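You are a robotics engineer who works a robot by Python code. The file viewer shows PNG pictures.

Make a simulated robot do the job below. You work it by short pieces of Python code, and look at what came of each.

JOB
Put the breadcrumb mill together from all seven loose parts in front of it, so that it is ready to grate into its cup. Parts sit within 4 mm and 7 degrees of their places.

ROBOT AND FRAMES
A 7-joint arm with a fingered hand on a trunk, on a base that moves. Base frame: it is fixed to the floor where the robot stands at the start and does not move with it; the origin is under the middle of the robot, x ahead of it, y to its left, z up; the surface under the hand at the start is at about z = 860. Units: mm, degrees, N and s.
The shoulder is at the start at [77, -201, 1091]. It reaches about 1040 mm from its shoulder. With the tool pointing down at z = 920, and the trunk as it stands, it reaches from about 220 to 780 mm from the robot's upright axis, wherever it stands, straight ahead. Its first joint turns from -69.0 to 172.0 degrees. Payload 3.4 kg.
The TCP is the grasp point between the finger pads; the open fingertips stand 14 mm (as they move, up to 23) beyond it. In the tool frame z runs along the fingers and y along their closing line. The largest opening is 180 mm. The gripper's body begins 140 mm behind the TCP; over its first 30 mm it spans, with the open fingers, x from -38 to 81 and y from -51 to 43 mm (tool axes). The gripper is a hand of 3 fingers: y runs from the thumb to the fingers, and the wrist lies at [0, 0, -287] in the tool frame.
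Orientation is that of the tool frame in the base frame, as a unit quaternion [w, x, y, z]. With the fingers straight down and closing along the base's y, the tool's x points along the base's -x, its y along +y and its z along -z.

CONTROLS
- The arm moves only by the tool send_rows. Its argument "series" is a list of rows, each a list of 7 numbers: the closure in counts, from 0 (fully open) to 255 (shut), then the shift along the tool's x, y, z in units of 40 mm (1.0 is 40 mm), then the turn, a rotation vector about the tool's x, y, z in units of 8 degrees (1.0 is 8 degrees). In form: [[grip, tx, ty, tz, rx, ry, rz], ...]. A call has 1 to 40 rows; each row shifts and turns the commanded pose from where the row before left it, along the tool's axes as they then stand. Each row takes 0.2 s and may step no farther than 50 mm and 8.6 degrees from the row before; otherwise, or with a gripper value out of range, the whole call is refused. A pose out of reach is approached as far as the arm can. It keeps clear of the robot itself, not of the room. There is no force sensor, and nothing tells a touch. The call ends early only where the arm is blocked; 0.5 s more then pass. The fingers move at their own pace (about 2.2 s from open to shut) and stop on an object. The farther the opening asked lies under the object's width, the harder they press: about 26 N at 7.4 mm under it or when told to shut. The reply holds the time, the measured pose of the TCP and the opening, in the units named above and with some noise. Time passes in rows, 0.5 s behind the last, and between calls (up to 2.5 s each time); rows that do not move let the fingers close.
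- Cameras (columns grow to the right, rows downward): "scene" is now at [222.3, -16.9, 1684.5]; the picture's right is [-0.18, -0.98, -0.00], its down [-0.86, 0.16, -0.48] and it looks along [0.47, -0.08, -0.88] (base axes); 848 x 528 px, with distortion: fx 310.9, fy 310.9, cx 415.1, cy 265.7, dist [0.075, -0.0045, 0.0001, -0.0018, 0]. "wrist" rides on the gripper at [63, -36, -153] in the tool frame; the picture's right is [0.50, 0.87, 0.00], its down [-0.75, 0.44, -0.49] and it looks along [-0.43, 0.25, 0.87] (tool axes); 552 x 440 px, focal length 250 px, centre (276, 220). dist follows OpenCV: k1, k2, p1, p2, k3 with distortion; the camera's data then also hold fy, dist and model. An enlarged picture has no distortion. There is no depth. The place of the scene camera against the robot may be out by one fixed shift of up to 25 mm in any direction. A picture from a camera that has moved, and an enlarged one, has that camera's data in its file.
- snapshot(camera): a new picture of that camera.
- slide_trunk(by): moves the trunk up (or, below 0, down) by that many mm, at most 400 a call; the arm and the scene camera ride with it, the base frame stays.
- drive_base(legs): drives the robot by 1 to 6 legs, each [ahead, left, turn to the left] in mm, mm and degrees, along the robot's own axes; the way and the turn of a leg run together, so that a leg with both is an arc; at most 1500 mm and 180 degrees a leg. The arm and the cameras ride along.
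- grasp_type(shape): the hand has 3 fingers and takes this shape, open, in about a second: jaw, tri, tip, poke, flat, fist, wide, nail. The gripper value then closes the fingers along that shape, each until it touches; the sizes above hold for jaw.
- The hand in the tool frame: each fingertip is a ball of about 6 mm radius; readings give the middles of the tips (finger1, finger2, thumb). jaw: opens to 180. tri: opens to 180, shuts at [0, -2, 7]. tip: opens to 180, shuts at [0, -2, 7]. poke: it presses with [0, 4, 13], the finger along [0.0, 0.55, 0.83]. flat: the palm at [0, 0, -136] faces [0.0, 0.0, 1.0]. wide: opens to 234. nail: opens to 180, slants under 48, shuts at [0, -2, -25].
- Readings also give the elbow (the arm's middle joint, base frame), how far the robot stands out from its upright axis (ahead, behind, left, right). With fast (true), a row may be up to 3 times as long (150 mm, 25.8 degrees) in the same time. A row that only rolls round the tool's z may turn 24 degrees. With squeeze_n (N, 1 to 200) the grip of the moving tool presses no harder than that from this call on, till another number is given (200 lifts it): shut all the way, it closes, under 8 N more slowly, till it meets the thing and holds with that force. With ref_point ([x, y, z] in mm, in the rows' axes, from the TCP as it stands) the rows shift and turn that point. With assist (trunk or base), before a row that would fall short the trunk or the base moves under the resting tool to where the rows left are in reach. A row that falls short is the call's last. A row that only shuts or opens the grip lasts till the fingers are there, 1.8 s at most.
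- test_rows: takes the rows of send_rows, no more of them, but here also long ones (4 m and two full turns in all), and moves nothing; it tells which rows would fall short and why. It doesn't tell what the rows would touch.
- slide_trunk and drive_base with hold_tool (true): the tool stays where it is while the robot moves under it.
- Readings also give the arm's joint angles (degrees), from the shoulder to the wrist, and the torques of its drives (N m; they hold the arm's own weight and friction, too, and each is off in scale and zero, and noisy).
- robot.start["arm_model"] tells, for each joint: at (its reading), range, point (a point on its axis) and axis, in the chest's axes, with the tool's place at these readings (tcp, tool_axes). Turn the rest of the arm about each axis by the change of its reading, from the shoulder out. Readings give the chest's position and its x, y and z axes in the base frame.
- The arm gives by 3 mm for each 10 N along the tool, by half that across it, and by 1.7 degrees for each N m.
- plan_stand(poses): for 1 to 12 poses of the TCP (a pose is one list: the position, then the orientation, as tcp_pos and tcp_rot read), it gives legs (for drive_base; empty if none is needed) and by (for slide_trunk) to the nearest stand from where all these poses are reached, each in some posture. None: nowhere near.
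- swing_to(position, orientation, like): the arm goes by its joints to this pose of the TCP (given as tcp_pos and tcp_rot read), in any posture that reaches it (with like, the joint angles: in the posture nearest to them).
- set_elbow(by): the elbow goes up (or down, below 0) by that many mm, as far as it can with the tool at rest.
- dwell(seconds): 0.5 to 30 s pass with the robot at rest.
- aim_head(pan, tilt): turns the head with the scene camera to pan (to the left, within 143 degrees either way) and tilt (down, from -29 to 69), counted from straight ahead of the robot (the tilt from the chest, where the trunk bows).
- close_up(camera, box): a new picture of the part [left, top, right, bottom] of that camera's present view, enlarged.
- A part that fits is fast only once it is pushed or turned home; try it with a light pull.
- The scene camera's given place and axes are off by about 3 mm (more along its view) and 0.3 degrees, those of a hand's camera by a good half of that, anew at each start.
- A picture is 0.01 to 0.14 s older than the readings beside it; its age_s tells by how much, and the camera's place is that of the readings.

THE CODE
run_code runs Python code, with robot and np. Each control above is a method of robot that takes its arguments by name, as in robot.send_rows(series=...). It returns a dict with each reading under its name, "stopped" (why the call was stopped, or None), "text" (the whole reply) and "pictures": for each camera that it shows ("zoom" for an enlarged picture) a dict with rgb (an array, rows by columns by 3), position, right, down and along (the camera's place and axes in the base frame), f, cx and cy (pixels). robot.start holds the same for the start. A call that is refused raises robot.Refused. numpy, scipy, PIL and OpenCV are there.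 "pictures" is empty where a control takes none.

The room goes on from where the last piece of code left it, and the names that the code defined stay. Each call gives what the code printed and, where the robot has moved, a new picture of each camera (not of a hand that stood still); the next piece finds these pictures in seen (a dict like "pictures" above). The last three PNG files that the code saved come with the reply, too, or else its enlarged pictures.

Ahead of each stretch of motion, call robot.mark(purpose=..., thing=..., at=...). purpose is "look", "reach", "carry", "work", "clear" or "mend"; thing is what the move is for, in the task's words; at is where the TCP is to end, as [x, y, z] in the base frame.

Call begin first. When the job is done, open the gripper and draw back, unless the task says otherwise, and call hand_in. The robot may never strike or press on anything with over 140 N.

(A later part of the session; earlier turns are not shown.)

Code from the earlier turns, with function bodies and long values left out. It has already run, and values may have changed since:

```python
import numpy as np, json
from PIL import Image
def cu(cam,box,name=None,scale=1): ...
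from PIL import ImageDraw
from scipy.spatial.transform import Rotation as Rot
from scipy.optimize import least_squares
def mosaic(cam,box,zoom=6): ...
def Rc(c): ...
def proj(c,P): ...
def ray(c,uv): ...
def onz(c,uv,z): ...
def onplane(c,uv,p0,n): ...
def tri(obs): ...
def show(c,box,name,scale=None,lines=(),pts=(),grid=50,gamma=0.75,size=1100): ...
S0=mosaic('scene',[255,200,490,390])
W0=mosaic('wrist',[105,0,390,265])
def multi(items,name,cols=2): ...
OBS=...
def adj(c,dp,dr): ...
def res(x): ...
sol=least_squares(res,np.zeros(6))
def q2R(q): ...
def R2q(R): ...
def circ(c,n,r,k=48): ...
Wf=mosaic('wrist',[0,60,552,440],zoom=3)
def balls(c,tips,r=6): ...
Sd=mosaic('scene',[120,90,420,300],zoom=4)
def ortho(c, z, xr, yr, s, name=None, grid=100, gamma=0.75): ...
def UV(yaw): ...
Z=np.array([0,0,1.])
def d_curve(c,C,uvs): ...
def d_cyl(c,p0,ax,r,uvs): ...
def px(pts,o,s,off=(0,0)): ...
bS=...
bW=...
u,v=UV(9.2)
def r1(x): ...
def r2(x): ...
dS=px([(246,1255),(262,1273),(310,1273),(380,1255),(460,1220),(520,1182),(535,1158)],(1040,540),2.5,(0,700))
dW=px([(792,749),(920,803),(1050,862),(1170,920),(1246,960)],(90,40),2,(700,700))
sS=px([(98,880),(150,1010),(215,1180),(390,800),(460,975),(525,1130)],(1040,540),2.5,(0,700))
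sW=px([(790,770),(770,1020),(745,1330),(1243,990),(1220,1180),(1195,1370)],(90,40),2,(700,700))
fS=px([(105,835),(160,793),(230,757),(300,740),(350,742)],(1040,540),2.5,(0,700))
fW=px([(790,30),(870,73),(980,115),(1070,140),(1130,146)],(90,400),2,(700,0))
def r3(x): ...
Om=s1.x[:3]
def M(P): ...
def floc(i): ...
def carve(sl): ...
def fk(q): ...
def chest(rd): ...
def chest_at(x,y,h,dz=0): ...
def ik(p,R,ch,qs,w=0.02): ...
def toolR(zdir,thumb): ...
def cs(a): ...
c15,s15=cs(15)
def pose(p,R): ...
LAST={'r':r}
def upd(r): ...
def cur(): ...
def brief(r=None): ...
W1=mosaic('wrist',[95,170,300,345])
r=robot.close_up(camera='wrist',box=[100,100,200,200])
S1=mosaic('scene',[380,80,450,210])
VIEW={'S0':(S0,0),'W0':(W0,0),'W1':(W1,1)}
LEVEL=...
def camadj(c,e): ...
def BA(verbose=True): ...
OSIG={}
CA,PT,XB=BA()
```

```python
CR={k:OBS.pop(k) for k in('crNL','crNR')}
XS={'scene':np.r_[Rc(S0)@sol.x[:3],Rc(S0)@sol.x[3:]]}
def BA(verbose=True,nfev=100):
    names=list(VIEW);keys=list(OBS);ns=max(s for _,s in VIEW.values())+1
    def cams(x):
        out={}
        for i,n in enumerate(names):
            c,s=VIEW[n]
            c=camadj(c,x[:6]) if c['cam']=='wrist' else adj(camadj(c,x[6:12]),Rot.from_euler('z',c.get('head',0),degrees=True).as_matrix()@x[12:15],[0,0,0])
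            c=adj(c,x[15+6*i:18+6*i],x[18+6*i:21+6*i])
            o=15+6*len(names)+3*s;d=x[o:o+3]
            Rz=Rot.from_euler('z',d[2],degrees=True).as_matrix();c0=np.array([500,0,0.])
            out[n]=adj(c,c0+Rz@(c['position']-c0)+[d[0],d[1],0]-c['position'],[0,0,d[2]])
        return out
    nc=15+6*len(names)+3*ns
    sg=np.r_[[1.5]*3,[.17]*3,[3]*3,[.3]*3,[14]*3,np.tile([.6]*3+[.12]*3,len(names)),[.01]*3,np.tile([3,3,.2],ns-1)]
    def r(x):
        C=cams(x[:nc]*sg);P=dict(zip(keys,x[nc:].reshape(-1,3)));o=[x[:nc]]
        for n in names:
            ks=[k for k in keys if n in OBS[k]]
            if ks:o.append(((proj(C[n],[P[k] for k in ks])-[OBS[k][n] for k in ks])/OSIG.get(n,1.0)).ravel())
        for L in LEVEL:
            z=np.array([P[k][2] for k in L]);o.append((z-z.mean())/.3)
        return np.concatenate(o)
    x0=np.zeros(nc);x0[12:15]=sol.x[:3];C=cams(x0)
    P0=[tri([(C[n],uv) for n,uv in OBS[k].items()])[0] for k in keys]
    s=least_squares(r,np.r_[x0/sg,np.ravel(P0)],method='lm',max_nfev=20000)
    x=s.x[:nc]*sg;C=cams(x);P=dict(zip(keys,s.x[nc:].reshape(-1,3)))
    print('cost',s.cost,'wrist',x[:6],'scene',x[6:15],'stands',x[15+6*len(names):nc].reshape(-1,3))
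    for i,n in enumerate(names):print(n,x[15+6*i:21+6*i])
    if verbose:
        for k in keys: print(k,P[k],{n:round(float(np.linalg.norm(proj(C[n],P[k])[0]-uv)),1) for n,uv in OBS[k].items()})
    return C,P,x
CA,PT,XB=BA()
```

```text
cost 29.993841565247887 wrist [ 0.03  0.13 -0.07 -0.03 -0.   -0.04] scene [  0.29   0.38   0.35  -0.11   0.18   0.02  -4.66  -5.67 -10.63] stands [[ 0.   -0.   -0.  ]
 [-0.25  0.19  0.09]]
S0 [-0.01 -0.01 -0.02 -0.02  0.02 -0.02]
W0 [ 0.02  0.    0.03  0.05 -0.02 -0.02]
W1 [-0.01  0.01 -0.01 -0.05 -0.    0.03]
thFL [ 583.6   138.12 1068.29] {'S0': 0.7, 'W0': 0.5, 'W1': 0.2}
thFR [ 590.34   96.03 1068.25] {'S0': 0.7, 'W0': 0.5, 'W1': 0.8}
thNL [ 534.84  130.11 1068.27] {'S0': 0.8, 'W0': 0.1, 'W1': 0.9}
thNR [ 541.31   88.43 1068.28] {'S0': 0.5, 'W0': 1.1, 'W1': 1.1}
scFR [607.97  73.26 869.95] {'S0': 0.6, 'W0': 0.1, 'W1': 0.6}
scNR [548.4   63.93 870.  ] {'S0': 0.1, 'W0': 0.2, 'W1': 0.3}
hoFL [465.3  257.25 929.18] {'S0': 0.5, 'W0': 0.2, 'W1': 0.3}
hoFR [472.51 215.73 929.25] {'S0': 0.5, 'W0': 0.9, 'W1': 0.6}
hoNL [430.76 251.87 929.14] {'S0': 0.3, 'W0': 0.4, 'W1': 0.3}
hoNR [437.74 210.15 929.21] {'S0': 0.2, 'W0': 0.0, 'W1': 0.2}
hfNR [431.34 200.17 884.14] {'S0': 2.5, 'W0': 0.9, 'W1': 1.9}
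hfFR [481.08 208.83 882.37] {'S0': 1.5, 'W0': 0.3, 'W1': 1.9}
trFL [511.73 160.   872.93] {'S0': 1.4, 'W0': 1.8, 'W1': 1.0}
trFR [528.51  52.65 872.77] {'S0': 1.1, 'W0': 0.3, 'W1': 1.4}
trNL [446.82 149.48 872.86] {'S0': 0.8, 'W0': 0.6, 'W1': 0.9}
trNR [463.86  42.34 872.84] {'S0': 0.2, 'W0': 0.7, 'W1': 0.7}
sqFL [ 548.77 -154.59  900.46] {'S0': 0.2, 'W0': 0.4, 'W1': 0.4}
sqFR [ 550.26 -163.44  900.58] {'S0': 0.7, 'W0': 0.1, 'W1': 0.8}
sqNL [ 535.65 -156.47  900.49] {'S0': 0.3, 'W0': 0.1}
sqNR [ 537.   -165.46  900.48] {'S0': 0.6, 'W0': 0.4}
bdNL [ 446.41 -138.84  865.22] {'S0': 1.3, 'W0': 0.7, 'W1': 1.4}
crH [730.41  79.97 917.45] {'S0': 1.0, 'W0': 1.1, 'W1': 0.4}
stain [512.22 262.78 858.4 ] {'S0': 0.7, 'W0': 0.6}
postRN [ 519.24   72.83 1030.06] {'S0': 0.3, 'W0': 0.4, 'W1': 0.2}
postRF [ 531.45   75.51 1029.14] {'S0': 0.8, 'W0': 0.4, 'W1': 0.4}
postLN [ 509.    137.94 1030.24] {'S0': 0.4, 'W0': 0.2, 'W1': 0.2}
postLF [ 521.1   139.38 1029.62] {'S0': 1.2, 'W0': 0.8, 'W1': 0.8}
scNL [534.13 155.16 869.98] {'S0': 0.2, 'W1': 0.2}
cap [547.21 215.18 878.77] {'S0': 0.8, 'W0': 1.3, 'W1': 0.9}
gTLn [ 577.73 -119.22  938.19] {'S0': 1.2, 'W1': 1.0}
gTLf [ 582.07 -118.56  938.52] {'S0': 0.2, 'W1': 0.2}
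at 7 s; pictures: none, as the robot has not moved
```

```python
u,v=UV(9.05)
bW1=px([(840,395),(852,345),(890,303),(950,274),(1030,263),(1110,279),(1180,318),(1225,370),(1243,435),(1225,500),(1170,545),(1100,567),(1040,571),(960,550),(890,505),(852,450)],(540,540),2.5,(700,0))
def r1(x):
    C=circ(x[:3],u,x[3],200); return np.r_[d_curve(CA['S0'],C,bS),d_curve(CA['W0'],C,bW),d_curve(CA['W1'],C,bW1)]
s1=least_squares(r1,[525,106,1005,28]);print('mouth',s1.x,np.std(s1.fun));Om=s1.x[:3]
dW1=px([(305,30),(335,52),(349,90),(340,120),(290,130),(240,135)],(0,0),2); sW1=px([(343,170),(333,290),(322,410)],(0,0),2); fW1=px([(70,497),(160,510),(240,497),(300,465)],(0,0),2)
def r3(x):
    a,_=UV(x[4]);p0=x[:3];C=circ(p0,a,x[3],200);C2=circ(p0+a*x[5],a,x[3],200);S_,A,B=CA['S0'],CA['W0'],CA['W1']
    return np.r_[d_curve(S_,C,dS),d_curve(A,C,dW),d_curve(B,C,dW1[:3]),d_cyl(S_,p0,a,x[3],sS),d_cyl(A,p0,a,x[3],sW),d_cyl(B,p0,a,x[3],sW1),d_curve(S_,C2,fS),d_curve(A,C2,fW),d_curve(B,C2,fW1)]
s3=least_squares(r3,[450,-175,897,26,9,75],loss='soft_l1');print('drum',s3.x,np.std(s3.fun))
D0=s3.x[:3]
for k in PT: print(k,M(PT[k]),end='; ')
print()
for nm,o in dict(railN=[(CA['W0'],(371,224)),(CA['W1'],(186,61))],railF=[(CA['W0'],(340,445)),(CA['W1'],(172,195))]).items():
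    P,e=tri(o);print(nm,(P-D0)@u,(P-D0)@v,P[2],e)
P=PT['bdNL'];print('board',(P-D0)@u,(P-D0)@v,P[2])
# sealer arm top
S1a=adj(S1,sol.x[:3],[0,0,0]);Sd_=adj(Sd,sol.x[:3],[0,0,0])
print('sealer top',tri([(S1a,(228,75)),(Sd_,(1040,113))]),'hinge',onz(S1a,(195,505),935))
```

```text
mouth [ 522.99  106.77 1010.15   27.84] 0.4647020773472693
drum [ 446.49 -174.76  893.86   27.05    8.2    77.74] 1.4279713765457733
thFL [64.79 21.43 58.13]; thFR [ 64.83 -21.19  58.1 ]; thNL [15.38 21.19 58.11]; thNR [ 15.21 -20.99  58.13]; scFR [  78.66  -46.46 -140.2 ]; scNR [  18.36  -46.3  -140.15]; hoFL [-33.3  157.69 -80.98]; hoFR [-32.71 115.55 -80.9 ]; hoNL [-68.26 157.81 -81.01]; hoNR [-67.92 115.5  -80.95]; hfNR [ -75.81  106.66 -126.01]; hfFR [ -25.33  107.38 -127.78]; trFL [  -2.74   54.34 -137.22]; trFR [  -3.06  -54.31 -137.38]; trNL [ -68.5    54.17 -137.29]; trNR [ -68.52  -54.32 -137.31]; sqFL [ -15.65 -262.16 -109.69]; sqFR [ -15.57 -271.13 -109.57]; sqNL [ -28.9  -261.95 -109.66]; sqNR [ -28.98 -271.05 -109.67]; bdNL [-114.26 -230.5  -144.93]; crH [200.62 -59.08 -92.71]; stain [  13.91  155.76 -151.75]; postRN [ -9.04 -32.93  19.91]; postRF [  3.44 -32.2   18.98]; postLN [-8.91 32.98 20.08]; postLF [ 3.27 32.5  19.47]; scNL [  18.62   46.04 -140.18]; cap [  40.97  103.25 -131.38]; gTLn [  18.51 -231.78  -71.97]; gTLf [  22.9  -231.81  -71.64]; 
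railN 12.383192178559897 24.335076827124432 873.0122975775014 [0.13, 0.13]
railF 70.48412296896662 24.12272187156254 873.546024816304 [0.37, 0.37]
board 5.5687823605653515 35.486594216970566 865.2223130252627
sealer top (array([ 781.19,  -71.01, 1255.66]), [1.13, 1.13]) hinge [896.34 -58.54 935.  ]
at 7 s; pictures: none, as the robot has not moved
```

```python
for a,b in(((198,108),(1017,148)),((283,101),(1088,135)),((190,241),(1018,243)),((270,234),(1084,228)),((196,78),(1012,118)),((262,71),(1067,107))):
    P,e=tri([(S1a,a),(Sd_,b)]);print(P,e,M(P))
print(S1['position'],S1['along'],Sd['position'],Sd['along'])
for a,b in(((138,633),None),):print(M(onz(S1a,a,860)))
print(M(onz(CA['W0'],(367,1412),905)),M(onz(CA['W0'],(100,1425),905)))
ln=[]
show(CA['W0'],[0,1120,470,1589],'a.png',grid=50,size=900)
```

```text
[ 763.17  -56.47 1250.7 ] [1.0, 1.0] [ 211.52 -198.98  240.54]
[ 765.73  -93.92 1251.31] [0.47, 0.47] [ 208.15 -236.37  241.16]
[ 771.14  -52.39 1183.67] [0.76, 0.76] [ 220.03 -196.21  173.51]
[ 779.39  -91.02 1181.  ] [0.58, 0.58] [ 222.09 -235.66  170.84]
[ 781.24  -56.59 1254.7 ] [1.03, 1.03] [ 229.34 -201.94  244.54]
[ 782.74  -85.8  1256.15] [0.58, 0.58] [ 226.23 -231.03  246.  ]
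[ -60.7   -8.2 1693.2] [ 0.57 -0.03 -0.82] [ 222.3  -16.9 1684.5] [ 0.47 -0.08 -0.88]
[ 319.39 -178.71 -150.15]
[ 274.01 -171.44 -105.15] [ 317.64 -268.31 -105.15]
at 7 s; pictures: a.png
```

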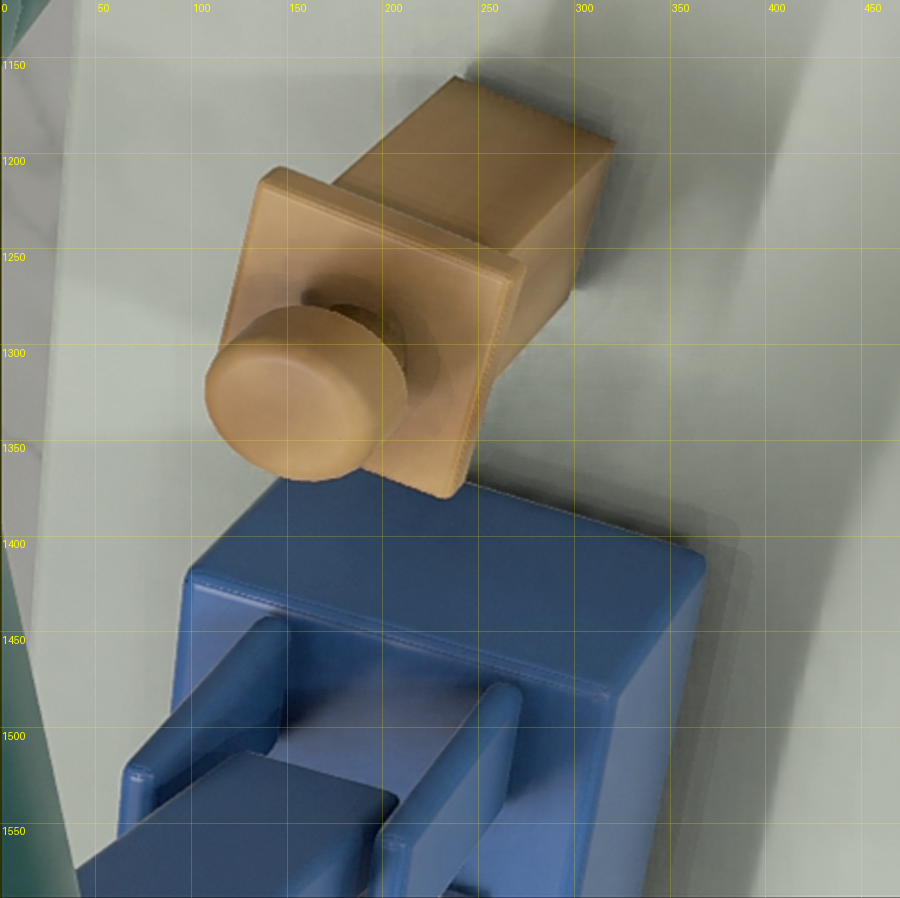

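```python
Ps=[tri([(S1a,a),(Sd_,b)])[0] for a,b in(((198,108),(1017,148)),((283,101),(1088,135)),((190,241),(1018,243)),((270,234),(1084,228)),((196,78),(1012,118)),((262,71),(1067,107)))]
print(proj(Wf,Ps))
show(Wf,[-300,400,600,1140],'a.png',pts=Ps,grid=50,size=1000)
print(Sd['rgb'].shape,Sd['f'],Sd['cx'],Sd['cy'],S1['rgb'].shape,S1['f'],S1['cx'],S1['cy'])
```

```text
[[ 52.84 919.88]
 [-78.99 892.22]
 [206.13 771.99]
 [107.96 746.73]
 [ 38.65 958.24]
 [-65.08 940.52]]
(824, 1171, 3) 1243.6 1139.603156887755 687.2707538960525 (763, 841, 3) 1865.3999999999999 209.5486835806606 1092.2882032283674
at 7 s; pictures: a.png
```

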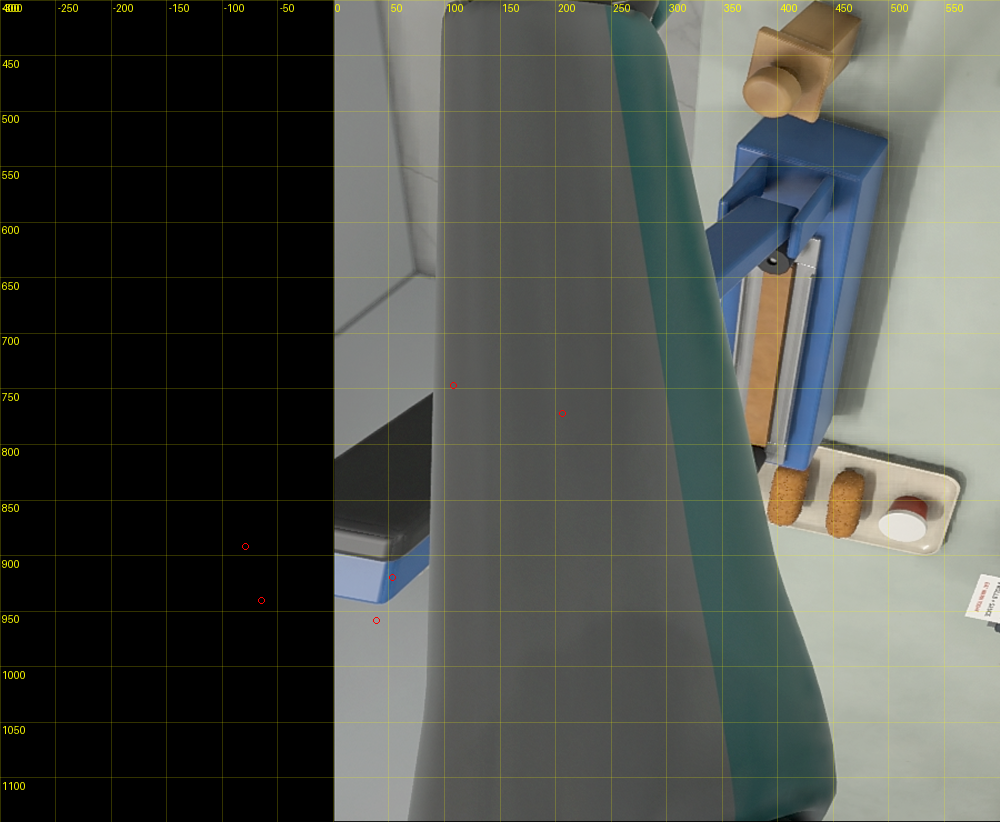

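```python
from scipy.spatial.transform import Slerp
def mkpath(wps,step=40,rot=7.5,blend=0.35,start=None,ease=True,minrows=1):
    """wps: list of (pos,R,grip). Rounded corners, eased ends. Returns list of (pos,R,grip)."""
    p,R=start if start is not None else cur()
    K=[(np.array(p,float),R,LAST.get('g',0))]+[(np.array(w[0],float),w[1],w[2]) for w in wps]
    def lerp(a,b,t): return (a[0]+(b[0]-a[0])*t,a[1]@Rot.from_rotvec(Rot.from_matrix(a[1].T@b[1]).as_rotvec()*t).as_matrix(),a[2]+(b[2]-a[2])*t)
    def dist(a,b): return max(np.linalg.norm(a[0]-b[0])/step,np.degrees(Rot.from_matrix(a[1].T@b[1]).magnitude())/rot)
    D=[K[0]];n=len(K)
    bl=blend if hasattr(blend,'__len__') else [blend]*(n-2)
    for i in range(1,n):
        if i<n-1:
            d0,d1=dist(K[i-1],K[i]),dist(K[i],K[i+1]);b=bl[i-1]
            a=lerp(K[i],K[i-1],b);c=lerp(K[i],K[i+1],b);s=D[-1]
            D+=[lerp(s,a,t) for t in np.linspace(0,1,25)[1:]]
            if b>0:D+=[lerp(lerp(a,K[i],t),lerp(K[i],c,t),t) for t in np.linspace(0,1,25)[1:]]
        else:
            s=D[-1];D+=[lerp(s,K[i],t) for t in np.linspace(0,1,25)[1:]]
    L=np.r_[0,np.cumsum([dist(a,b)+1e-9 for a,b in zip(D[:-1],D[1:])])]
    N=max(minrows,int(np.ceil(L[-1]+(1.5 if ease and L[-1]>1.5 else 0))))
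    w=np.ones(N)
    if ease and N>=4: w[0]=.55;w[-1]=.3;w[-2]=.65
    S_=np.cumsum(w)/w.sum()*L[-1];out=[]
    for s in S_:
        j=min(np.searchsorted(L,s),len(D)-1);j=max(j,1);out.append(lerp(D[j-1],D[j],min(1,(s-L[j-1])/(L[j]-L[j-1]))))
    return out
def torows(path,start=None):
    p,R=start if start is not None else cur();rows=[]
    for P,Q,g in path:
        rows.append([float(np.clip(g,0,255))]+[float(a) for a in R.T@(P-p)/40]+[float(a) for a in np.degrees(Rot.from_matrix(R.T@Q).as_rotvec())/8]);p,R=P,Q
    return rows
def err(p,R):
    a,B=cur();return 'err pos(u,v,z) %s rot(u,v,z) %s'%(np.array([u,v,Z])@(a-p),np.array([u,v,Z])@np.degrees(Rot.from_matrix(B@R.T).as_rotvec()))
def run(path,**kw):
    rows=torows(path)
    r=upd(robot.send_rows(series=rows,**kw));LAST['g']=rows[-1][0];LAST['cmd']=path[-1][:2]
    print(len(rows),'rows;',err(*path[-1][:2]));brief();return r
def test(path):
    print(len(path),'rows:',robot.test_rows(series=torows(path))['text'])
def simq(path,ch=None,q=None):
    ch=ch or chest(LAST['r']);q=np.array(LAST['r']['joint angles']) if q is None else q;out=[]
    for P,Q,g in path:
        q,e,J=ik(P,Q,ch,q);out.append((q,e,J))
    return out
LAST['g']=0
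ud,vd=UV(8.8)
Rd=toolR(ud*c15-Z*s15,Z)
Ppre=D0-ud*55+Z*22
pth=mkpath([(np.array([320,-170,985.]),Rd,135),(Ppre,Rd,145)],step=42,rot=8)
test(pth)
for (P,Q,g),(q,e,J) in list(zip(pth,simq(pth)))[::2]: print(P.round(),round(g),q.round(),round(e,1),J[3].round())
```

```text
19 rows: would fall short: row 11, 12, 13, 14, 15, 16, 17 (row 11: joint 4 at its end (1 is at the shoulder); short by 9.0 mm and 3.0 degrees; another posture of the arm reaches the last pose; with assist the robot looks for a place from which the rows are in reach)
fingertips at the last pose, as now bent (base frame): [[398.0, -264.0, 870.0], [373.0, -100.0, 870.0], [422.0, -176.0, 1009.0]]
[ 189.   68. 1234.] 5 [ 144.    9.  -76.   79.  129. -115.   -9.] 0.0 [  60. -231. 1359.]
[ 207.   36. 1201.] 22 [ 142.   13.  -77.   93.  121. -113.  -17.] 0.0 [  65. -259. 1348.]
[ 224.    5. 1168.] 39 [ 140.   18.  -79.  107.  112. -111.  -24.] 0.0 [  70. -291. 1333.]
[ 241.  -27. 1135.] 57 [ 138.   24.  -82.  121.  100. -108.  -31.] 0.0 [  72. -328. 1313.]
[ 259.  -59. 1102.] 74 [ 135.   30.  -87.  135.   86. -105.  -38.] 0.0 [  71. -369. 1286.]
[ 276.  -90. 1069.] 91 [ 114.   36.  -80.  144.   61. -115.  -53.] 8.3 [ 104. -401. 1170.]
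[ 295. -122. 1034.] 109 [  75.   35.  -61.  144.   19. -115.  -94.] 35.0 [  87. -401.  961.]
[ 319. -155.  995.] 127 [  32.   -8.  -19.  144.  -17.  -97. -172.] 15.1 [ -50. -137.  749.]
[ 365. -178.  942.] 141 [  21.    6.  -12.  141.    0.  -75. -172.] 0.0 [-117. -233.  719.]
[ 392. -183.  916.] 145 [  21.    7.  -11.  135.    1.  -68. -172.] 0.0 [-122. -240.  718.]
at 7 s; pictures: scene, wrist
```

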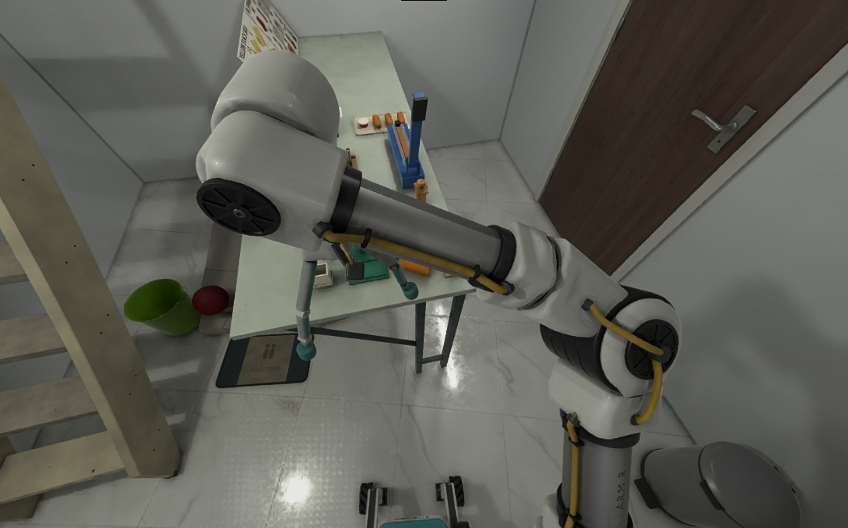

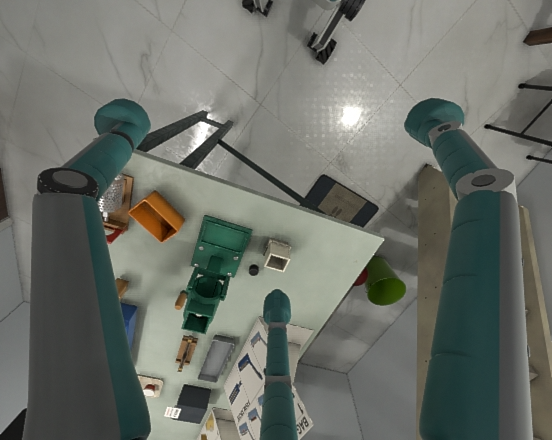

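```python
def jwps(q1,g1,n=8,q=None,g0=None):
    cp,cR=chest(LAST['r']);q=np.array(LAST['r']['joint angles']) if q is None else q;g0=LAST['g'] if g0 is None else g0
    out=[]
    for t in np.linspace(0,1,n+1)[1:]:
        p,R,J=fk(q+(q1-q)*t);out.append((cp+cR@p,cR@R,g0+(g1-g0)*t))
    return out
ch=chest(LAST['r'])
Pvia=D0-ud*65+Z*70
qg,e,J=ik(Pvia,Rd,ch,np.array([100,70,-115,132,-14,-58,-72.]));print(qg,e,J[3])
w=jwps(qg,130)
for a in w:print(a[0].round(),a[1][:,2])
pth=mkpath(w[:-1]+[(Pvia,Rd,135),(Ppre,Rd,145)],step=42,rot=8,blend=.5)
test(pth)
for (P,Q,g),(q,e,J) in list(zip(pth,simq(pth)))[::2]: print(P.round(),round(g),q.round(),round(e,1),J[3].round())
```

```text
[ 103.49   68.47 -115.61  136.79   -8.88  -58.9   -79.65] 0.0021427072543959377 [ -50.27 -549.28 1084.18]
[ 292.   21. 1210.] [ 0.22 -0.01 -0.97]
[ 385.  -49. 1175.] [ 0.42 -0.07 -0.9 ]
[ 452. -118. 1141.] [ 0.59 -0.15 -0.79]
[ 491. -175. 1107.] [ 0.73 -0.2  -0.66]
[ 502. -210. 1072.] [ 0.83 -0.2  -0.52]
[ 488. -222. 1034.] [ 0.91 -0.13 -0.4 ]
[ 447. -211.  996.] [ 0.95 -0.01 -0.32]
[ 382. -185.  964.] [ 0.95  0.15 -0.26]
22 rows: every row is in reach
fingertips at the last pose, as now bent (base frame): [[398.0, -264.0, 870.0], [373.0, -100.0, 870.0], [423.0, -176.0, 1009.0]]
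[ 204.   66. 1237.] 3 [ 144.    9.  -77.   78.  128. -114.   -8.] 0.0 [  61. -233. 1357.]
[ 275.   29. 1215.] 14 [ 141.   14.  -80.   83.  117. -109.  -14.] 0.0 [  72. -265. 1339.]
[ 341.  -15. 1192.] 25 [ 138.   19.  -85.   88.  106. -104.  -21.] 0.0 [  79. -298. 1319.]
[ 401.  -66. 1167.] 37 [135.  25. -89.  93.  94. -98. -27.] 0.0 [  82. -334. 1295.]
[ 454. -123. 1138.] 51 [132.  31. -95. 100.  80. -91. -34.] 0.0 [  80. -374. 1268.]
[ 489. -176. 1105.] 66 [ 129.   38. -102.  108.   63.  -83.  -42.] 0.0 [  69. -416. 1236.]
[ 499. -207. 1072.] 81 [ 126.   45. -109.  115.   47.  -76.  -48.] 0.0 [  53. -452. 1207.]
[ 488. -218. 1040.] 95 [ 124.   51. -115.  121.   30.  -71.  -55.] 0.0 [  32. -483. 1180.]
[ 459. -214. 1008.] 109 [ 121.   57. -121.  127.   14.  -66.  -61.] 0.0 [   6. -510. 1154.]
[ 412. -197.  979.] 125 [ 118.   63. -127.  134.   -2.  -61.  -69.] 0.0 [ -26. -534. 1130.]
[ 390. -184.  928.] 142 [ 112.   65. -131.  133.  -16.  -58.  -69.] 0.0 [ -31. -539. 1105.]
at 7 s; pictures: scene, wrist
```

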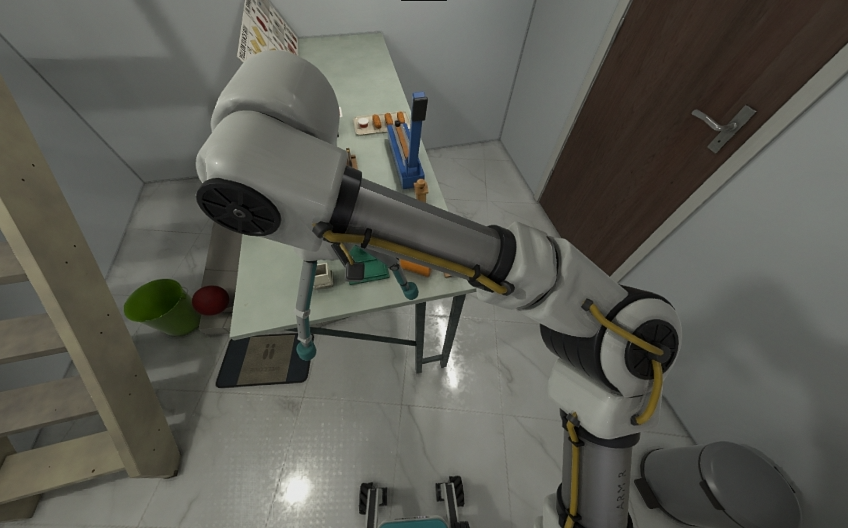

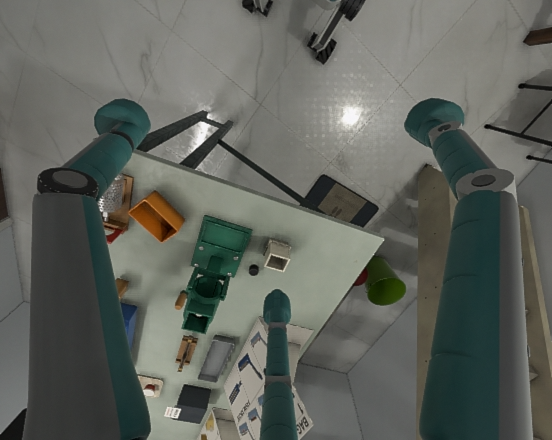

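```python
w2=[]
for a in w[:-1]:
    p=a[0].copy(); p[0]=min(p[0],0.55*p[0]+0.45*(184+ (1243-p[2])/(1243-964)*200)+10); p[1]=max(p[1],-195); w2.append((p,a[1],a[2]*1.1))
pth=mkpath(w2+[(Pvia+[8,0,0],Rd,140),(Ppre,Rd,145)],step=42,rot=8,blend=.5)
t=robot.test_rows(series=torows(pth))['text'];print(len(pth),t);print([tuple(p[0].round()) for p in pth[::3]])
if 'every row' in t:
    robot.mark(purpose='reach',thing='drum',at=[float(a) for a in Ppre])
    run(pth)
```

```text
21 every row is in reach
fingertips at the last pose, as now bent (base frame): [[398.0, -264.0, 870.0], [373.0, -100.0, 870.0], [422.0, -176.0, 1009.0]]
[(np.float64(202.0), np.float64(64.0), np.float64(1236.0)), (np.float64(290.0), np.float64(-9.0), np.float64(1195.0)), (np.float64(360.0), np.float64(-98.0), np.float64(1151.0)), (np.float64(408.0), np.float64(-176.0), np.float64(1102.0)), (np.float64(426.0), np.float64(-195.0), np.float64(1054.0)), (np.float64(421.0), np.float64(-195.0), np.float64(1007.0)), (np.float64(392.0), np.float64(-185.0), np.float64(954.0))]
21 rows; err pos(u,v,z) [-1.51  1.53  2.64] rot(u,v,z) [ 0.05  0.04 -0.07]
t 12.7 tcp [390.4, -181.9, 918.5] [-0.462, 0.602, -0.517, 0.396] w 77.8 
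 tips [[38.4, 22.9, 7.7], [-38.9, 23.8, 7.2], [0.1, -44.7, 6.7]] 
 q [104.6, 64.7, -123.7, 133.0, -16.5, -59.9, -72.2] tau [21.55, -2.28, 9.08, 3.0, -0.37, -0.41, -0.16] 
 elbow [-27.7, -535.1, 1084.0] base [-293.3, 1.5, -0.1] chest [-232.1, -5.5, 1092.1] [-200.0, 342.0]
at 13 s; pictures: scene, wrist
```

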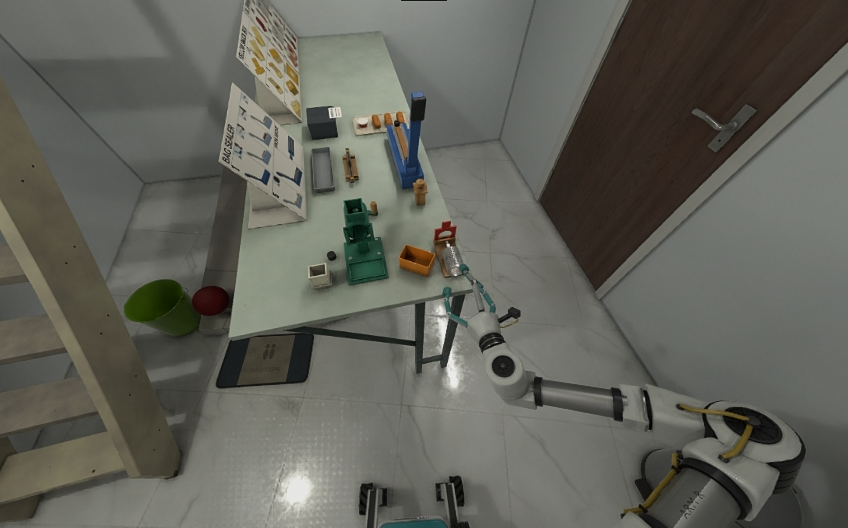

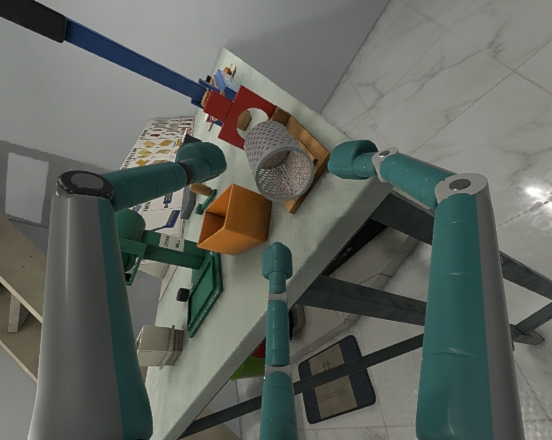

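```python
W2=mosaic('wrist',[100,70,400,385]);S2=mosaic('scene',[300,170,530,350])
def tipsW(r=None):
    r=r or LAST['r'];R=q2R(r['tcp_rot']);return [np.array(r['tcp_pos'])+R@np.array(t) for t in r['fingertips']]
def bulbs(r=None,dr=5.5,dz=-6):
    r=r or LAST['r'];R=q2R(r['tcp_rot']);return [np.array(r['tcp_pos'])+R@(np.array(t)+np.array([dr,0,dz])@floc(i)) for i,t in enumerate(r['fingertips'])]
print(W2['position'],cur()[0]+cur()[1]@[63,-36,-153])
L=[circ(D0,ud,26.5),circ(D0+ud*77,ud,26.5)]+balls(W2,tipsW())+[(c,(0,255,255,200)) for c in balls(W2,bulbs(),12.5)]
show(W2,[450,50,1750,1350],'a.png',lines=L,pts=list(PT.values()),size=1300)
show(W2,[0,650,900,1890],'b.png',lines=[circ(Om,u,27.8)],pts=list(PT.values()),size=1300,gamma=.6)
S2a=adj(camadj(S2,XB[6:12]),XB[12:15],[0,0,0])
show(S2a,[0,0,1400,1080],'c.png',lines=[circ(Om,u,27.8),circ(D0,ud,26.5)]+balls(S2a,tipsW()),pts=list(PT.values()),size=1400)
```

```text
[ 263.2 -265.4  993.3] [ 263.15 -265.24  992.9 ]
at 13 s; pictures: a.png, b.png, c.png
```

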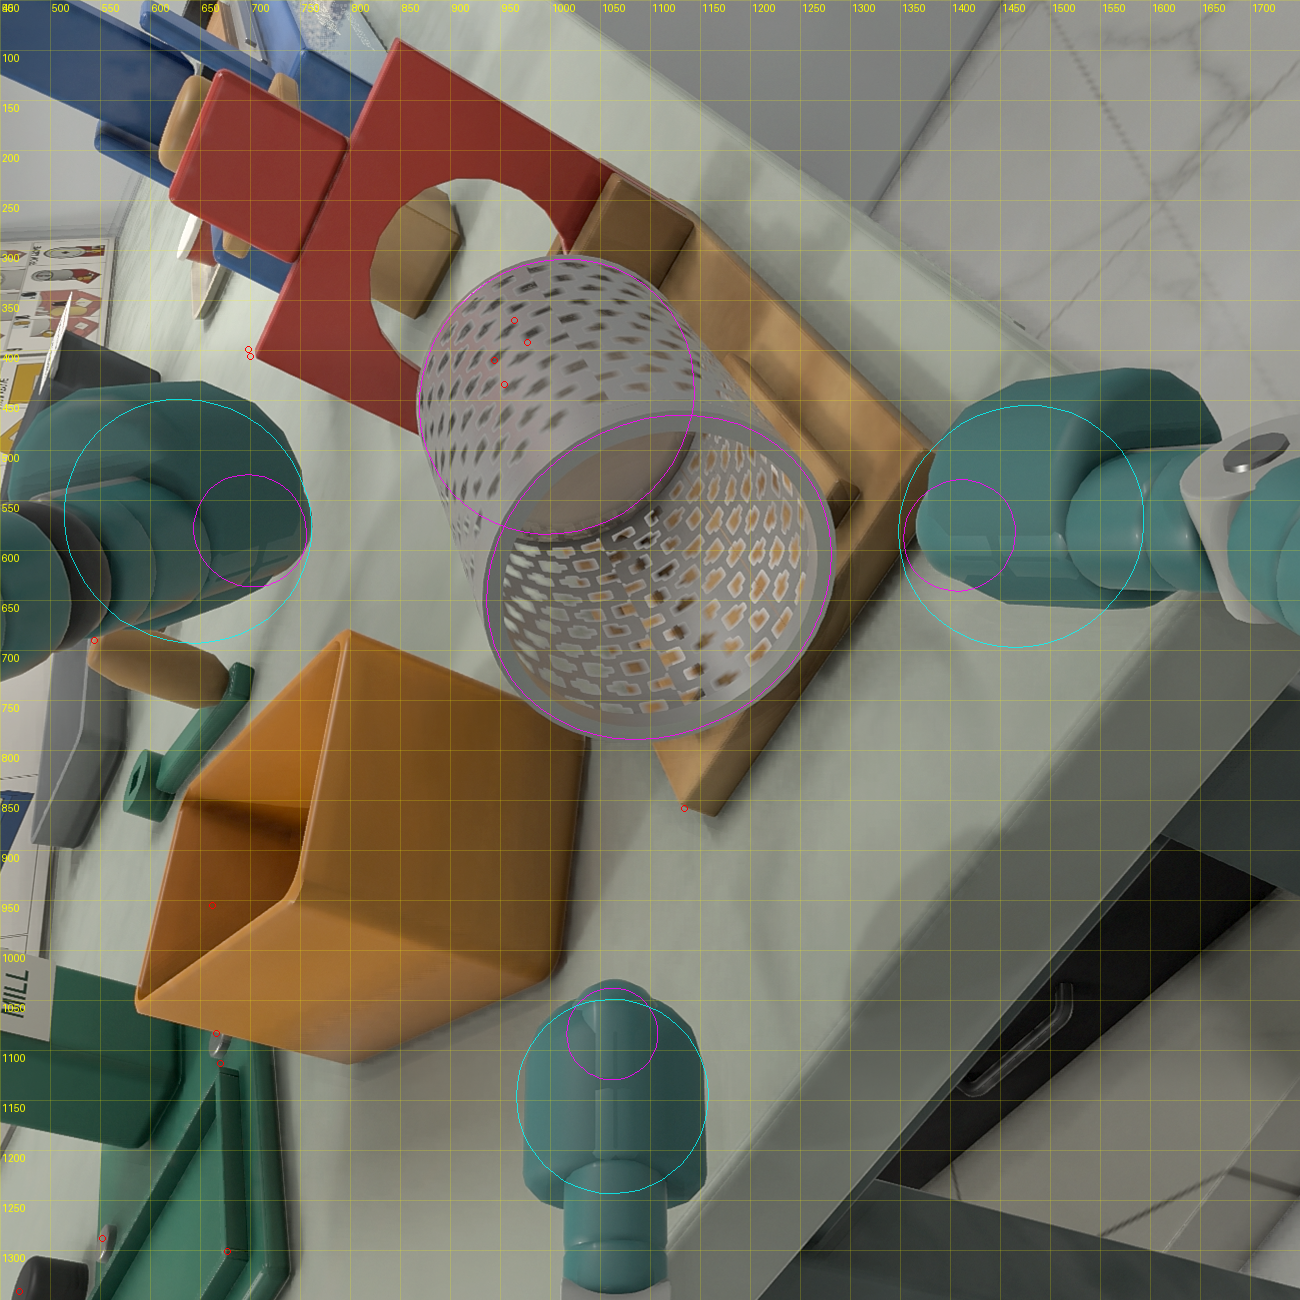

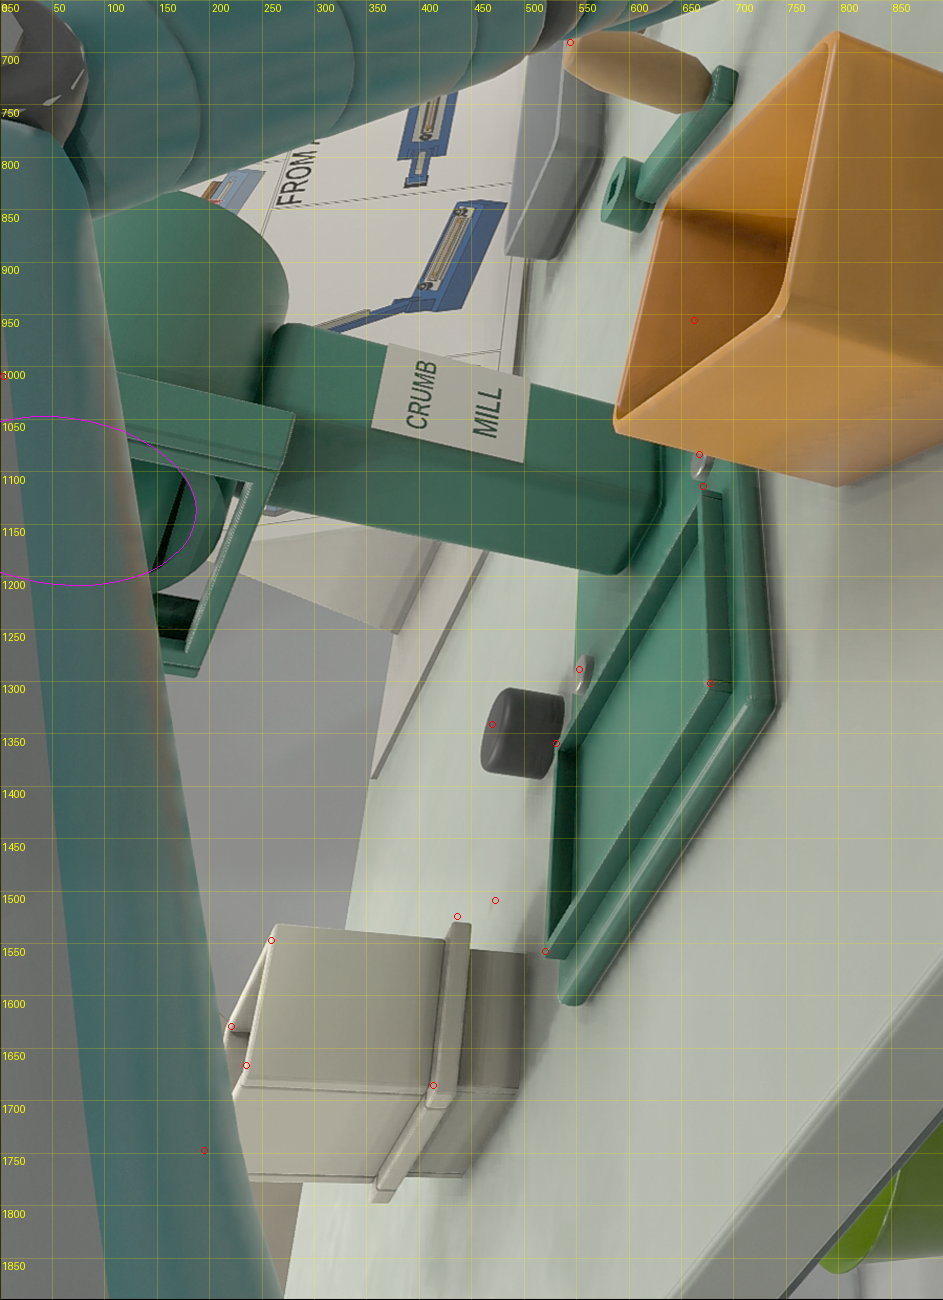

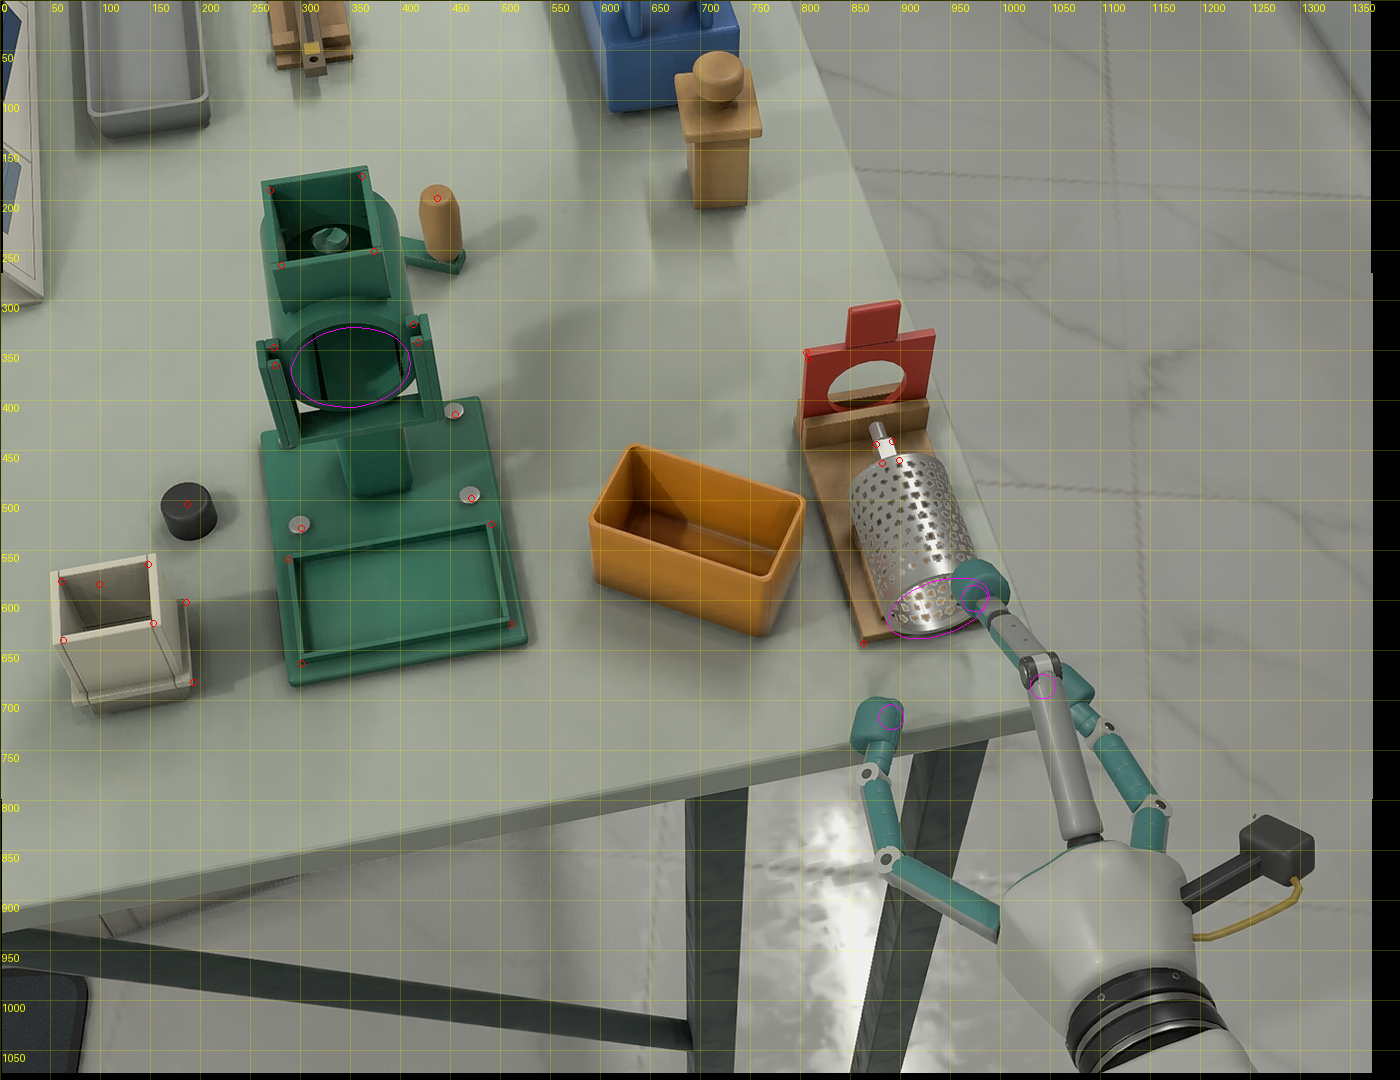

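```python
from scipy.ndimage import map_coordinates, gaussian_filter, gaussian_filter1d
def edges(c,C,k=8,minc=2.0,sig=1.0,pol=None,keep=None):
    """edge points near projected curve C"""
    if '_f' not in c: c['_f']=gaussian_filter((c['rgb']/255.)**0.7*255,(1,1,0))
    q=proj(c,C);t=np.gradient(q,axis=0);t/=np.linalg.norm(t,axis=1)[:,None]+1e-9;n=np.c_[-t[:,1],t[:,0]]
    s=np.arange(-k-3,k+3.01,.5);out=[]
    for p,nn,tt in zip(q,n,t):
        if keep is not None and not keep(p): continue
        prof=0
        for a in(-2,0,2):
            xy=p+np.outer(s,nn)+a*tt
            prof=prof+np.stack([map_coordinates(c['_f'][...,ch],[xy[:,1],xy[:,0]],order=1) for ch in range(3)],1)/3
        g=gaussian_filter1d(prof,sig*2,axis=0,order=1)*2
        m=np.linalg.norm(g,axis=1) if pol is None else g@pol
        m=m*np.exp(-(s/(2.0*k))**2);i=6+np.argmax(m[6:-6])
        if m[i]<minc or i in(6,len(s)-7): continue
        d=.5*(m[i-1]-m[i+1])/(m[i-1]-2*m[i]+m[i+1]+1e-9)
        out.append(p+nn*(s[i]+d*.5))
    return np.array(out).reshape(-1,2)
def mark2d(name,box,pts,scale,col=(255,0,0)):
    im=Image.open(name);d=ImageDraw.Draw(im)
    for p in pts:
        x,y=(p-np.array(box[:2]))*scale;d.ellipse([x-1.5,y-1.5,x+1.5,y+1.5],fill=col)
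    im.save(name)
eR=edges(W2,circ(D0,ud,26.8,90),k=7)
eF=edges(W2,circ(D0+ud*77,ud,26.8,90),k=7,keep=lambda p:(p[0]-1000)*.55+(p[1]-445)*.83<-10)
eI=edges(W2,circ(D0,ud,23.5,90),k=7)
def r4(x):
    a,_=UV(x[4]);p0=x[:3];C=circ(p0,a,x[3],200);C2=circ(p0+a*x[5],a,x[3],200);S_,A,B=CA['S0'],CA['W0'],CA['W1']
    return np.r_[r3(x)*.7,d_curve(W2,C,eR),d_curve(W2,C2,eF)]
s4=least_squares(r4,s3.x,loss='soft_l1');print(s4.x,np.median(abs(s4.fun)))
D0=s4.x[:3];ud,vd=UV(s4.x[4]);RD=s4.x[3]
s5=least_squares(lambda x:d_curve(W2,circ(D0,ud,x[0],200),eI),[23],loss='soft_l1');print('inner',s5.x)
bx=[840,270,1340,820];show(W2,bx,'a.png',scale=2,lines=[circ(D0,ud,RD),circ(D0+ud*s4.x[5],ud,RD)],grid=0);mark2d('a.png',bx,np.r_[eR,eF,eI],2)
```

```text
[ 446.72 -174.71  893.75   27.22    8.68   76.93] 0.23708659124726422
inner [24.13]
at 13 s; pictures: a.png
```

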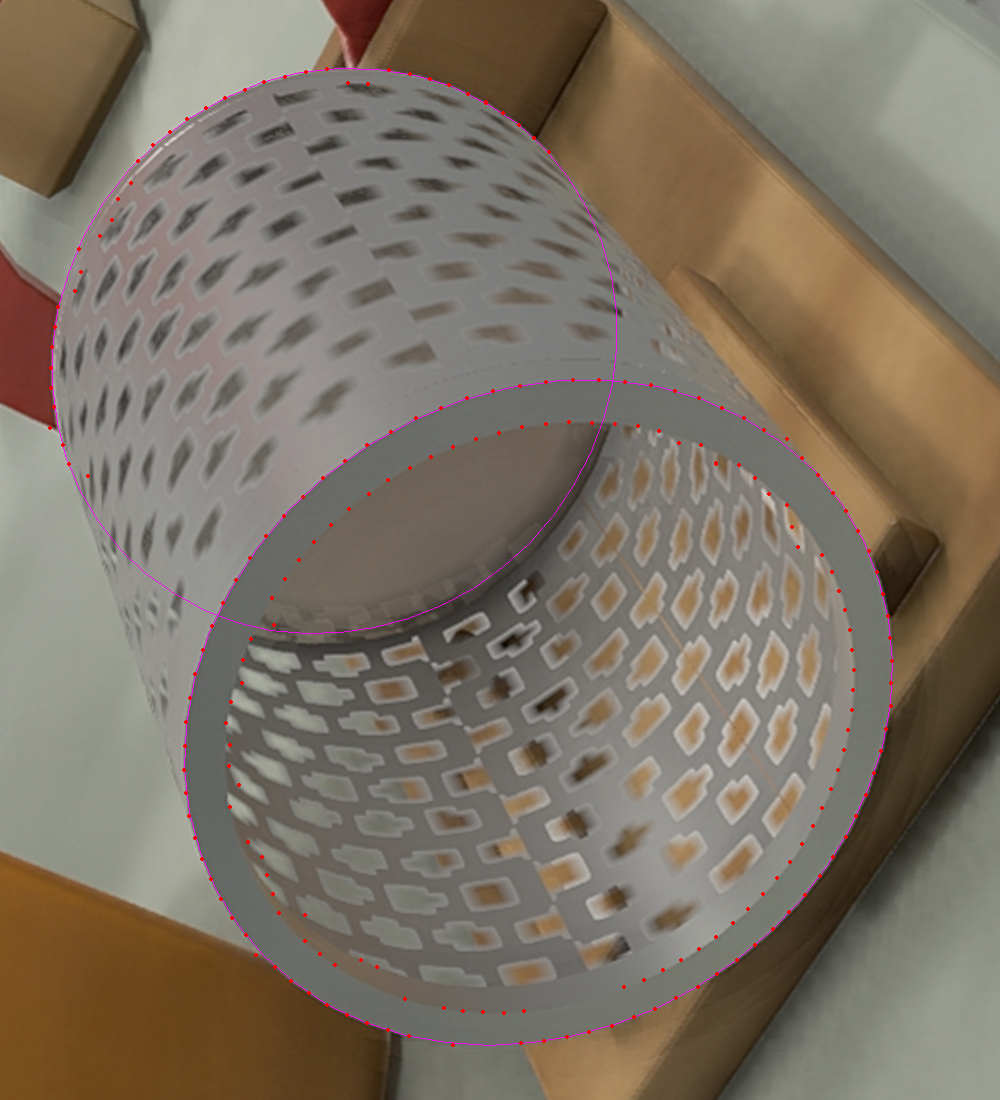

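```python
c10,s10=cs(10);Rd=toolR(ud*c10-Z*s10,Z)
Pg=D0+ud*4+Z*7.5
pth=mkpath([(D0-ud*22+Z*9,Rd,159),(Pg,Rd,159)],step=14,rot=3)
robot.mark(purpose='reach',thing='drum',at=[float(a) for a in Pg])
run(pth)
for t in tipsW():print(np.array([ud,vd,Z])@(t-D0))
```

```text
7 rows; err pos(u,v,z) [ 0.31 -0.14 -2.45] rot(u,v,z) [-0.15  0.26 -0.15]
t 14.4 tcp [451.0, -174.2, 898.8] [-0.485, 0.582, -0.5, 0.419] w 68.0 
 tips [[35.4, 19.9, 6.6], [-35.3, 20.7, 7.4], [0.2, -40.7, 7.8]] 
 q [99.8, 57.8, -121.7, 119.6, -24.5, -56.8, -63.9] tau [25.52, -1.57, 8.83, 2.77, -0.32, -0.34, -0.16] 
 elbow [8.1, -513.7, 1067.5] base [-293.3, 1.5, -0.1] chest [-231.1, -5.3, 1093.5] [-200.0, 342.0]
[  7.17 -35.6  -15.62]
[  8.    35.09 -16.74]
[19.23 -0.27 43.71]
at 14 s; pictures: scene, wrist
```

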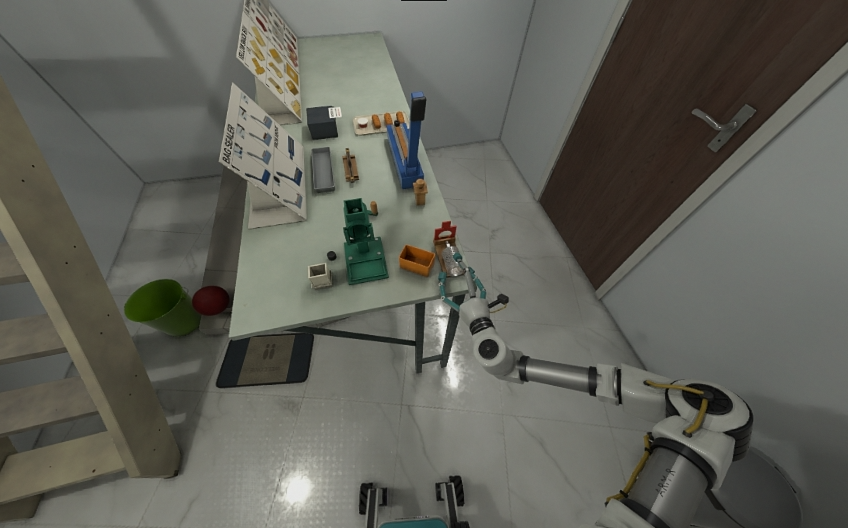

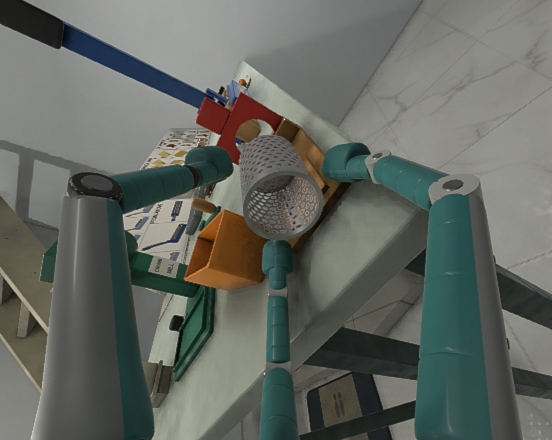

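```python
W3=mosaic('wrist',[170,100,390,300])
show(W3,[0,0,1320,1200],'a.png',lines=[circ(D0,ud,RD),circ(D0+ud*77,ud,RD)]+balls(W3,tipsW()),size=1100,grid=100)
```

```text
at 14 s; pictures: a.png
```

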